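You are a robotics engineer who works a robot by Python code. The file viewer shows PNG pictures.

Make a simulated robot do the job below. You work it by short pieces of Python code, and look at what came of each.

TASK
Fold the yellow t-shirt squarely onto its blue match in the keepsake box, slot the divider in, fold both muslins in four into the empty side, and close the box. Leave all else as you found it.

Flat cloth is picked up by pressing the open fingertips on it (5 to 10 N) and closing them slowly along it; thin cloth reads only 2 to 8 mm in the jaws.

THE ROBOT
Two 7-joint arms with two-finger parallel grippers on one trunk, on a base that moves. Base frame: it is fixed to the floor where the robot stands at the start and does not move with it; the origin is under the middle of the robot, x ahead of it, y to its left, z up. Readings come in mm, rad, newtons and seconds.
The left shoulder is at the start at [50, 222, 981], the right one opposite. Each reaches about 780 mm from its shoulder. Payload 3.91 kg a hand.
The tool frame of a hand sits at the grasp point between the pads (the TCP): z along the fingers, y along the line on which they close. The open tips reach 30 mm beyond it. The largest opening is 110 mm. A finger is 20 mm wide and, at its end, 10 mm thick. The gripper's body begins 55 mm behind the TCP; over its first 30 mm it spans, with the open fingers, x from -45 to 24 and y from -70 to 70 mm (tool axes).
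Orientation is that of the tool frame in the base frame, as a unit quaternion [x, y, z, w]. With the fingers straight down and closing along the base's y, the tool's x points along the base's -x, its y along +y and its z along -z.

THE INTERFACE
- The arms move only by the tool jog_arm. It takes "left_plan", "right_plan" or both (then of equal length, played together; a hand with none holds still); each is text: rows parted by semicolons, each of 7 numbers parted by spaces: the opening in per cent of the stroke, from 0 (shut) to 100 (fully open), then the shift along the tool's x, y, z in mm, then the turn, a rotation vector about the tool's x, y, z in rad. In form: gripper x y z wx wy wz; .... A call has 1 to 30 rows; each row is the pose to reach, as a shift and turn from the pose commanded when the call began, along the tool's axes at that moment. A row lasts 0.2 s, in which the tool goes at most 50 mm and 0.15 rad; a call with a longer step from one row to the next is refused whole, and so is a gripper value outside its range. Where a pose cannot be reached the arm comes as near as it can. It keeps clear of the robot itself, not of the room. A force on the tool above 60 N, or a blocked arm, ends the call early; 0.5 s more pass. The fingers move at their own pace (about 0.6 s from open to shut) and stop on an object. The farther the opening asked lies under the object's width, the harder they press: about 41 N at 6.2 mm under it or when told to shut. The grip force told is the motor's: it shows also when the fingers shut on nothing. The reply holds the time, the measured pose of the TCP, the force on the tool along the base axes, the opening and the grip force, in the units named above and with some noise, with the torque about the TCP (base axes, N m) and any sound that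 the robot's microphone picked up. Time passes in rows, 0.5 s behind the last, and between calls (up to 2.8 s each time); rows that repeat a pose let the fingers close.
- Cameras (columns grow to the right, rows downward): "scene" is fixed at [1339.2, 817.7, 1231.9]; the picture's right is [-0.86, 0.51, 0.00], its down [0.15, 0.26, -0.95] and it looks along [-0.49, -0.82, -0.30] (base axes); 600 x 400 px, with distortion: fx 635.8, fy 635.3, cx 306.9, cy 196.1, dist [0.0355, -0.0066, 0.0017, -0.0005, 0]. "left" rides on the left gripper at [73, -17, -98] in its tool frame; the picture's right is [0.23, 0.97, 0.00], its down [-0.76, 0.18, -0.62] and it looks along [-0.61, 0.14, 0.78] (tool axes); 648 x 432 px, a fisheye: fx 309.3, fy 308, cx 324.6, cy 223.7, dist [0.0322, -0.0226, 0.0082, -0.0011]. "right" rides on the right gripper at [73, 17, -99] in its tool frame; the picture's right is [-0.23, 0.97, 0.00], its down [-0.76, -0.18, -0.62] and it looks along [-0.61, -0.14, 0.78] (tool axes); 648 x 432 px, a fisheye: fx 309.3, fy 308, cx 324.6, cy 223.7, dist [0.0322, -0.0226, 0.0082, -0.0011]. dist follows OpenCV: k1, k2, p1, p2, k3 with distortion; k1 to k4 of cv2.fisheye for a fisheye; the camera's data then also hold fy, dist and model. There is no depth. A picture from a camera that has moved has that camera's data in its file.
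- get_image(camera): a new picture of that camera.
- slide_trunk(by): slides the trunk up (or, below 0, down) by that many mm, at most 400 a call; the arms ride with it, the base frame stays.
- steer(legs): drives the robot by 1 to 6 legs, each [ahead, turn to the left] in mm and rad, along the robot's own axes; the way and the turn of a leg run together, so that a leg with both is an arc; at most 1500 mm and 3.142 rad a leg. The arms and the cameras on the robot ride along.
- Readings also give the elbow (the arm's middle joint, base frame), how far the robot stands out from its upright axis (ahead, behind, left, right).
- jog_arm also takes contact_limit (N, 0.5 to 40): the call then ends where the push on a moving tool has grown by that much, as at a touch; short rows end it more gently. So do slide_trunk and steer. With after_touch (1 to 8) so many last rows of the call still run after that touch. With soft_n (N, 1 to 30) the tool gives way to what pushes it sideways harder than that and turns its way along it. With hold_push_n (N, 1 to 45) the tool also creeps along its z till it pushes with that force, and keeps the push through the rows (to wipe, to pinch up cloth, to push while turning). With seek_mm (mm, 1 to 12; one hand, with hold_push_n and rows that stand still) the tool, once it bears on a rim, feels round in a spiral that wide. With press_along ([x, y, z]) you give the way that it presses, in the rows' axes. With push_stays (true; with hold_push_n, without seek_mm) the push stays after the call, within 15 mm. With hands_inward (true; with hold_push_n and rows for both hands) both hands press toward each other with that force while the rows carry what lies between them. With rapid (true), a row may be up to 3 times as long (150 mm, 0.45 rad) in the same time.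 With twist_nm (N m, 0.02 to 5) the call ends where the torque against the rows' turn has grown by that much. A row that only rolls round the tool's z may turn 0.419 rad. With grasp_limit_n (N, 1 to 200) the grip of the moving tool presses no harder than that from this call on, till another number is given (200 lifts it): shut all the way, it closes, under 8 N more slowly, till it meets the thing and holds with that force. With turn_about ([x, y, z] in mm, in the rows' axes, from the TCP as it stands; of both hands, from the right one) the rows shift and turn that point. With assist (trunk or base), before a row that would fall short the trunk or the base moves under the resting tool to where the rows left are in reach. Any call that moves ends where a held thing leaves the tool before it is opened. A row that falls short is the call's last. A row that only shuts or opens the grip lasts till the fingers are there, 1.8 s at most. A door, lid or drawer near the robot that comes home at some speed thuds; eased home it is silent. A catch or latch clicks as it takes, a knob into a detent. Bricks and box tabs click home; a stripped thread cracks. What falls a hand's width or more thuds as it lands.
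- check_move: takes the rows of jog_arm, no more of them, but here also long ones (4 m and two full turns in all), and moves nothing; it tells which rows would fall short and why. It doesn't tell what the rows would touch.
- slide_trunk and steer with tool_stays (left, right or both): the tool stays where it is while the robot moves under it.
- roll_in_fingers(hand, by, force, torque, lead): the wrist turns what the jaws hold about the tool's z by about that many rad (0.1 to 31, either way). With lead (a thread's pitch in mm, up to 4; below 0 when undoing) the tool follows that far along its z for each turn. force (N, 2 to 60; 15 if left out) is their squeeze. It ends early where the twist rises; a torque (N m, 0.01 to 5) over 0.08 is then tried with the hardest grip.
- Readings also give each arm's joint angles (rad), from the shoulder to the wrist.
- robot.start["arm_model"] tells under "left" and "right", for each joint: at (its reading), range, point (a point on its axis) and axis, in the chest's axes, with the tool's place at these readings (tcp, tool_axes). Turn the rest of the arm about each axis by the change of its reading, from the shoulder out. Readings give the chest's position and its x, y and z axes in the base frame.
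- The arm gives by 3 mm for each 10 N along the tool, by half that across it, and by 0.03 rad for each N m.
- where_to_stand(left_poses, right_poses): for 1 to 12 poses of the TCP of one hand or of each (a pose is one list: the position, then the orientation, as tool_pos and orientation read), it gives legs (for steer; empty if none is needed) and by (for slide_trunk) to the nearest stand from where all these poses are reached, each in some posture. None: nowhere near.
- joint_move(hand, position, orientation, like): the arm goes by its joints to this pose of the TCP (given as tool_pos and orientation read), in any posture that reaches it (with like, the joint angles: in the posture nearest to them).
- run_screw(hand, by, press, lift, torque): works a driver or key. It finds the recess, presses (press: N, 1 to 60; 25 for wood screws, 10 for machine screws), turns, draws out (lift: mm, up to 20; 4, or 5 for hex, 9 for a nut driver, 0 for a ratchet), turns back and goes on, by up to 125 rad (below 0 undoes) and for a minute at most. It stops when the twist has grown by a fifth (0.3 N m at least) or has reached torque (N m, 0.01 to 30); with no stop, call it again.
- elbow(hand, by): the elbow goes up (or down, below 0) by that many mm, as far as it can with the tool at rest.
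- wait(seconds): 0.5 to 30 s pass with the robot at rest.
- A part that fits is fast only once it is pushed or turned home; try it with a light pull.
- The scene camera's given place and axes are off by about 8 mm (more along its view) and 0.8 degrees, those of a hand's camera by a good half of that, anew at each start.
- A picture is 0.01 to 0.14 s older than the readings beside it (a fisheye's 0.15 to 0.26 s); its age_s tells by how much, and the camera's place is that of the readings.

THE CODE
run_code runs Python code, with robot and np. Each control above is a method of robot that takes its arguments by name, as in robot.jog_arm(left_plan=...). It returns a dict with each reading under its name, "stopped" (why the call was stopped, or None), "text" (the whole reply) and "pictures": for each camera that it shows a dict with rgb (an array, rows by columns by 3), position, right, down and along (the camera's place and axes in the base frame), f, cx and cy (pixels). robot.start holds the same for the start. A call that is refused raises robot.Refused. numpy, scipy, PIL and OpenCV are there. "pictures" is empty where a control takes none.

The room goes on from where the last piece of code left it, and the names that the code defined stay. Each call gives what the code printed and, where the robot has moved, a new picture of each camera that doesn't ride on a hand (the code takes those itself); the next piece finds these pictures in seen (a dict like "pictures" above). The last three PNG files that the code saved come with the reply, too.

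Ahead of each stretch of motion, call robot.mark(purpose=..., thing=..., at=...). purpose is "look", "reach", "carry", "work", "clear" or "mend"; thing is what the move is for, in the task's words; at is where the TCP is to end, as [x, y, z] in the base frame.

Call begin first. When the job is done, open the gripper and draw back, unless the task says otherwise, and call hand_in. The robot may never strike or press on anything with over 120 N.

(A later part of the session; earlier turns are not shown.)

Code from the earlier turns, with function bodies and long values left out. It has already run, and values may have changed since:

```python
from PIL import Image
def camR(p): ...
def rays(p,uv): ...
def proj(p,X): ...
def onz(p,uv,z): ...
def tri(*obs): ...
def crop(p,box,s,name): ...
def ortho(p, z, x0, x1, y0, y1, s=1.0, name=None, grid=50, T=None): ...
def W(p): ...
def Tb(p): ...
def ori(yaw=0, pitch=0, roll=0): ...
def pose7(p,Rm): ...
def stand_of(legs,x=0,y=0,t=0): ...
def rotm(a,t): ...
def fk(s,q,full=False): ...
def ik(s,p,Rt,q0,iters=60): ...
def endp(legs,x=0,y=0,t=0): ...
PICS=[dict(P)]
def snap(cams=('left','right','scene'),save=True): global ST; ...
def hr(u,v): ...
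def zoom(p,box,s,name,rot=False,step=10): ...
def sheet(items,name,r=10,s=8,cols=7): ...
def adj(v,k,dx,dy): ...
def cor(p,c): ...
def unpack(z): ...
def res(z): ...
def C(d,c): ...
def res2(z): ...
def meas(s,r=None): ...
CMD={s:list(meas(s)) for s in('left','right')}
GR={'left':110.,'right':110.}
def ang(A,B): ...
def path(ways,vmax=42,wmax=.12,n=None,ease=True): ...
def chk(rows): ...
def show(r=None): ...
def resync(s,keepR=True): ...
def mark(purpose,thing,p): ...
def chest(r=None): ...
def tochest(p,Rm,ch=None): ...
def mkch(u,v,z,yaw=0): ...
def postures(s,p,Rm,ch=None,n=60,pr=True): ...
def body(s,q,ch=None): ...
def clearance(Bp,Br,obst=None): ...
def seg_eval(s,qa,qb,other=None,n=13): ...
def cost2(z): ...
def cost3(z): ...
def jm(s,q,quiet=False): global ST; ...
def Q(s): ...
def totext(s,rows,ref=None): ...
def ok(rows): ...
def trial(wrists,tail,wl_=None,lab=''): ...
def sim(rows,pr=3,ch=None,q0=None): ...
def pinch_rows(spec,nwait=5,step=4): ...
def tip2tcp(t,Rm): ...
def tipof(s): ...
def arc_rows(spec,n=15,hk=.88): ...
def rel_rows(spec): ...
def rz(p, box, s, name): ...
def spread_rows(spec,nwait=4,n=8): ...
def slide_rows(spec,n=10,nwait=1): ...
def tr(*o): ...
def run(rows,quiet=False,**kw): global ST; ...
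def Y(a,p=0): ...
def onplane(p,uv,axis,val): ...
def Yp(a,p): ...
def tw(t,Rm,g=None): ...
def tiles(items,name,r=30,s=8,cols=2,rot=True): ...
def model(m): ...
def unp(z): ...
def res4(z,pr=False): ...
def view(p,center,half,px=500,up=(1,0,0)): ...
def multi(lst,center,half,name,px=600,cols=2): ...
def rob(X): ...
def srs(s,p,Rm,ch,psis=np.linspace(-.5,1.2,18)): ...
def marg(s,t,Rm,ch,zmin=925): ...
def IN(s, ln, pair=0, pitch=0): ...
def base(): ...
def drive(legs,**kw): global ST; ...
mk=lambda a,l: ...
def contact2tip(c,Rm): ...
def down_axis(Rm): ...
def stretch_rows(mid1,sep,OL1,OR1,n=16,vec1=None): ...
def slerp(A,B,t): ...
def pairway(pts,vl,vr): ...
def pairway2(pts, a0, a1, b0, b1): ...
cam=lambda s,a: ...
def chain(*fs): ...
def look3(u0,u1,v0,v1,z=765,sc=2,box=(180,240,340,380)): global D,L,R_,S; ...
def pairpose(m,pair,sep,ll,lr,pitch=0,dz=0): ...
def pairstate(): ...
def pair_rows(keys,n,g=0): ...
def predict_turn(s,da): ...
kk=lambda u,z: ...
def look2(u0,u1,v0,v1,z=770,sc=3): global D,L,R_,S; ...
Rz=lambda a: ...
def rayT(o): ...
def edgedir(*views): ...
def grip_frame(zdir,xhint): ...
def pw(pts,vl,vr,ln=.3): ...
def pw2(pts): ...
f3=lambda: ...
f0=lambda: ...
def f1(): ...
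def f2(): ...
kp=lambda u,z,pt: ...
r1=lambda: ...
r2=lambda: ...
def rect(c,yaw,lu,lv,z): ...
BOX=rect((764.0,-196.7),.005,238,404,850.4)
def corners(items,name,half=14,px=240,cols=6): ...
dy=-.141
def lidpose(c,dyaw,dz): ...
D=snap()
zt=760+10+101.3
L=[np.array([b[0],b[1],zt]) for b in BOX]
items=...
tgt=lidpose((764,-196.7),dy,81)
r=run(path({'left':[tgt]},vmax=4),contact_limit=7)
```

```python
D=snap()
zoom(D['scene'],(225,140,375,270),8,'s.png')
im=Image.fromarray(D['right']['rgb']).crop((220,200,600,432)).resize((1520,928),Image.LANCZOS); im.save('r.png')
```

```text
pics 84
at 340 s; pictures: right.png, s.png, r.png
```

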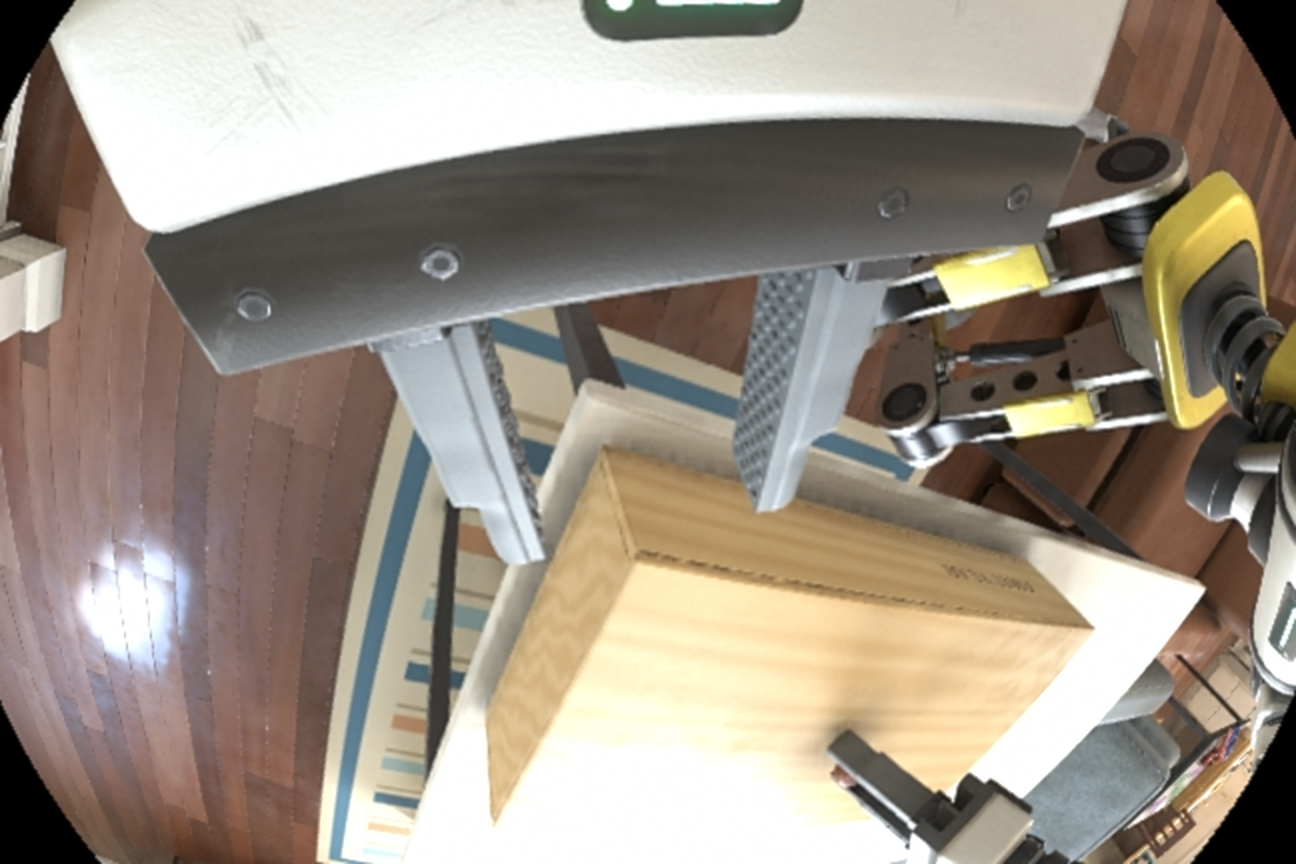

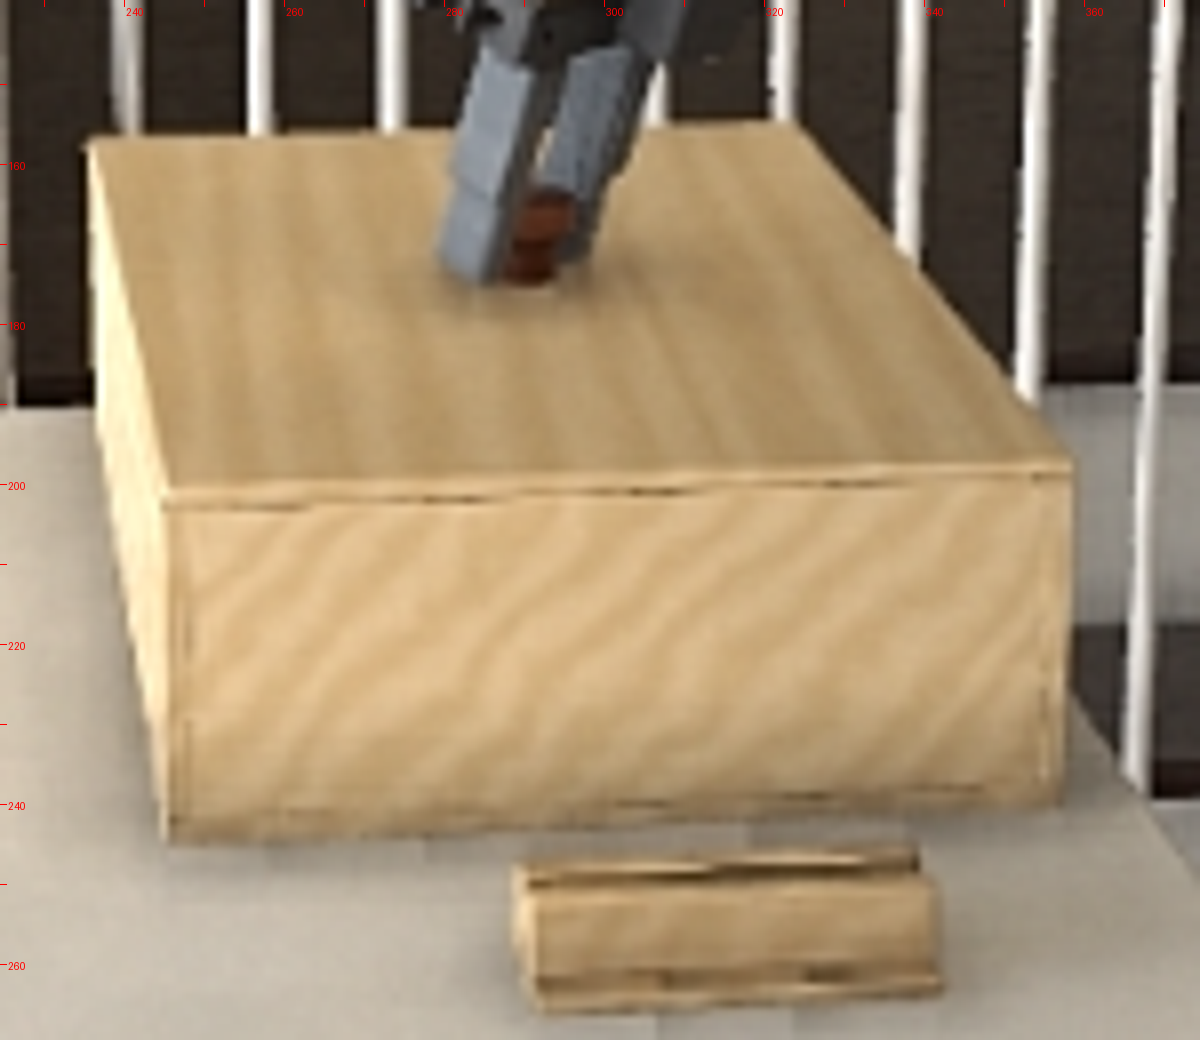

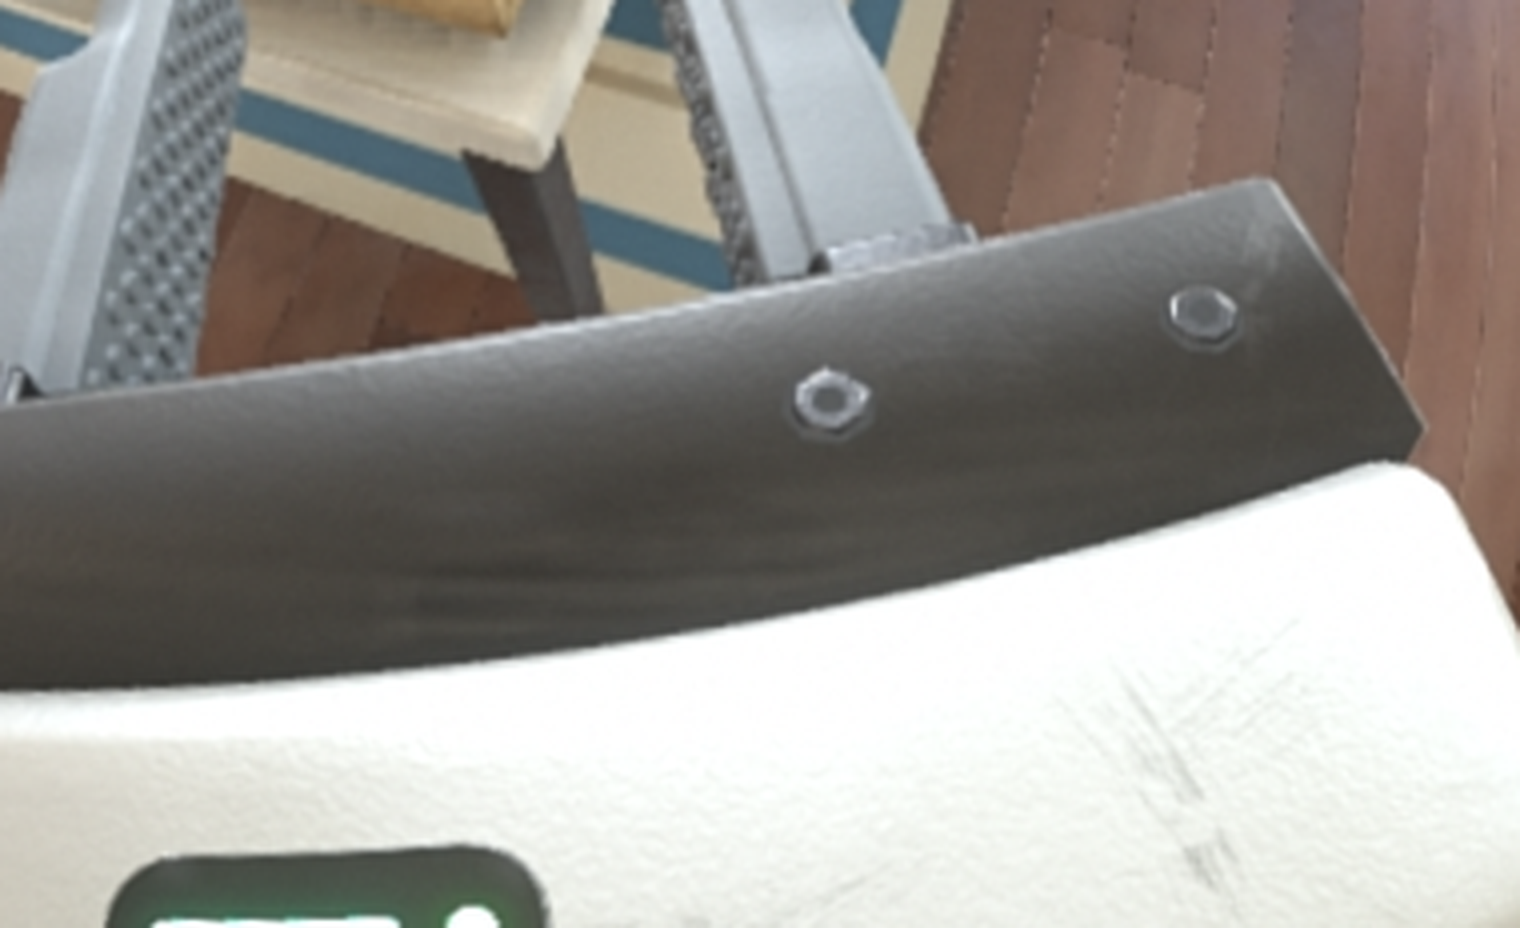

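```python
p0,Rl=CMD['left']
pe=np.array([690,-110,1030.])
def f1(): return {'left':[(p0+np.array([0,0,2.]),Rl,60.),(p0+np.array([0,0,2.]),Rl,60.)]}
def f2(): return path({'left':[(p0+np.array([-4,3,55.]),None,65),(pe,None,70)]})
rows=chain(f1,f2)
print({k:len(v) for k,v in rows.items()})
rows={'left':rows['left']}
print(ok(rows))
```

```text
{'left': 8, 'right': 8}
check 8 rows: every row is in reach
True
at 340 s; pictures: scene
```

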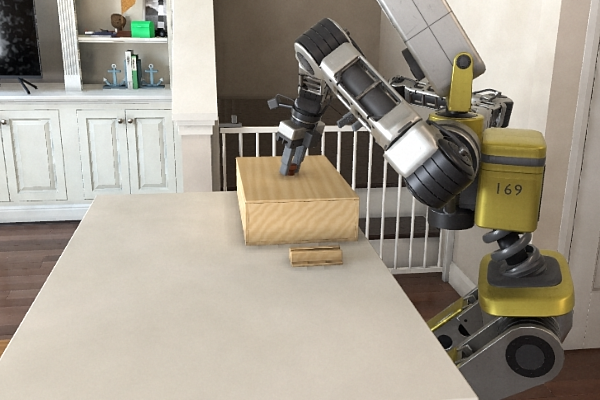

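```python
def f1(): return {'left':[(p0.copy(),Rl,60.)]}
def f2(): return path({'left':[(p0+np.array([-4,3,55.]),None,65),(pe,None,70)]})
rows={'left':chain(f1,f2)['left']}
mark('clear','box lid',pe)
r=run(rows)
```

```text
left  pos [ 689.  -109.  1029.7] err [-1.   1.  -0.3] aerr 0.006 F [1.8 1.5 0.2] grip 68.0 0.2N elbow [ 724.  216. 1233.] q [2.59, 0.044, -1.752, 1.67, -0.864, 1.262, 1.105]
right pos [ 557.  -454.9  938.9] err [ 0.7 -1.2  1.6] aerr 0.006 F [ 0.2 -0.1 -0.3] grip 49.8 0.1N elbow [ 202. -342.  981.] q [1.595, 1.908, -1.47, 1.639, -0.478, 1.314, -1.312]
stopped: None | chest [444. 108. 981.] | time_s: 342.1 / left joints allow a turn about the tool's z of: [4.363, 0.0]
at 342 s; pictures: scene
```

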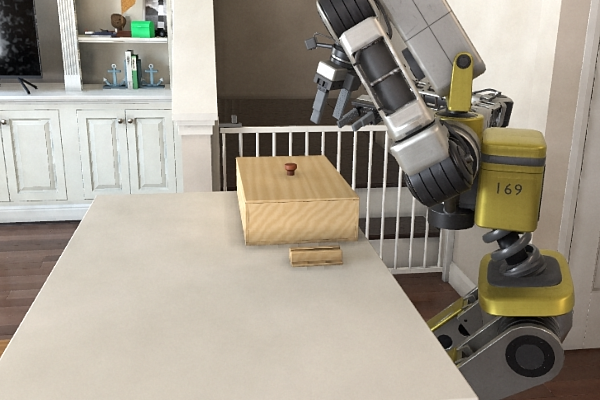

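```python
D=snap()
a=Image.fromarray(robot.start['pictures']['scene']['rgb']); b=Image.fromarray(D['scene']['rgb'])
o=Image.new('RGB',(900,1200)); o.paste(a.resize((900,600),Image.LANCZOS),(0,0)); o.paste(b.resize((900,600),Image.LANCZOS),(0,600)); o.save('s.png')
```

```text
pics 85
at 342 s; pictures: left.png, right.png, s.png
```

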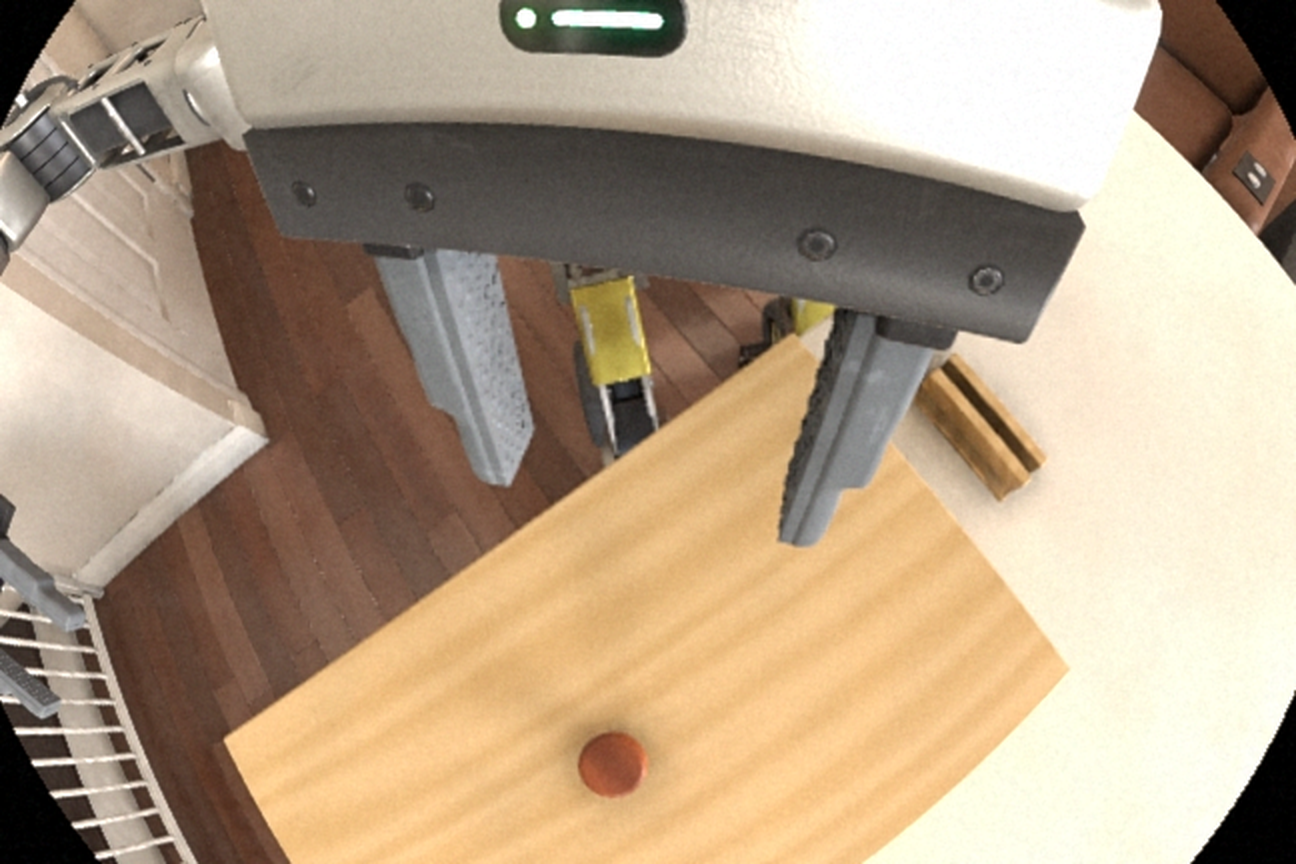

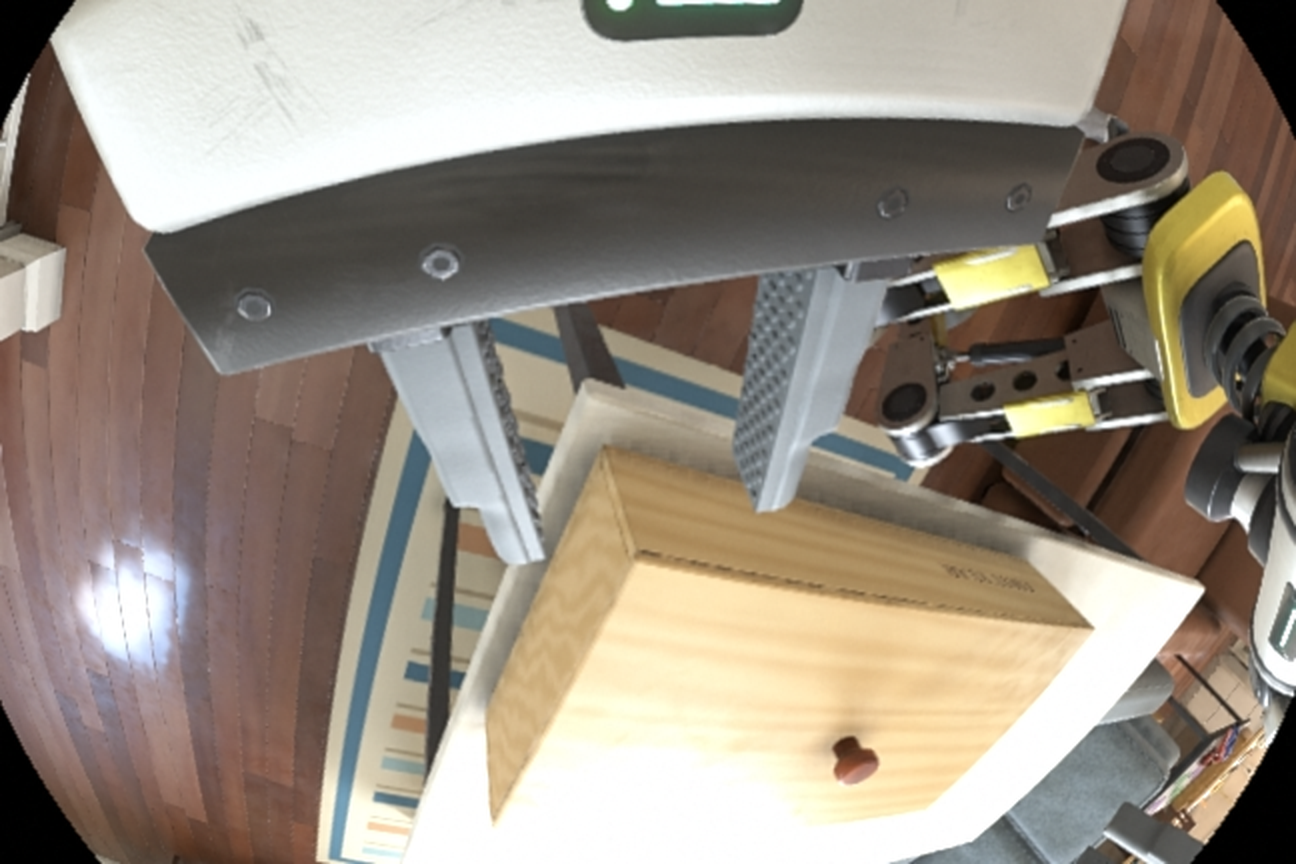

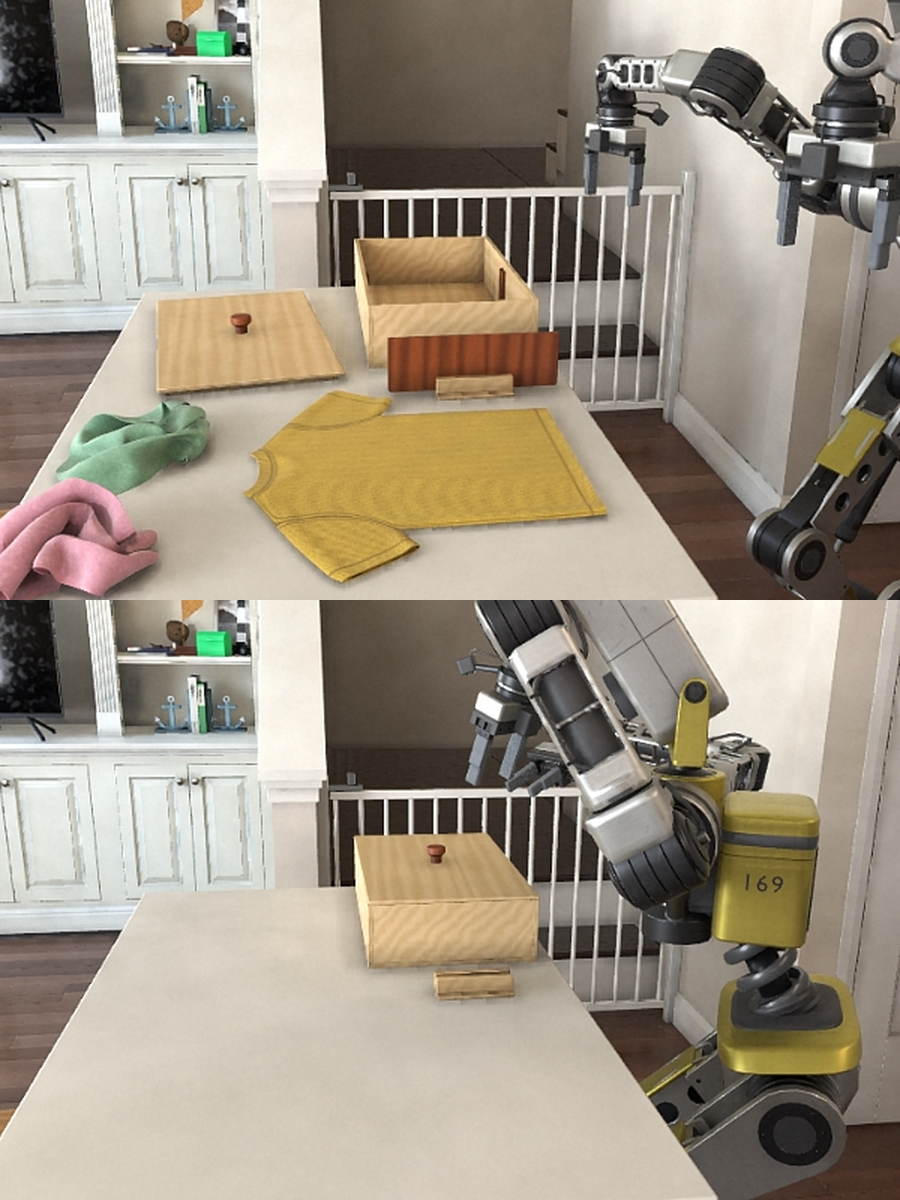

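Request:
hand_in()

```text
Handed in.
```

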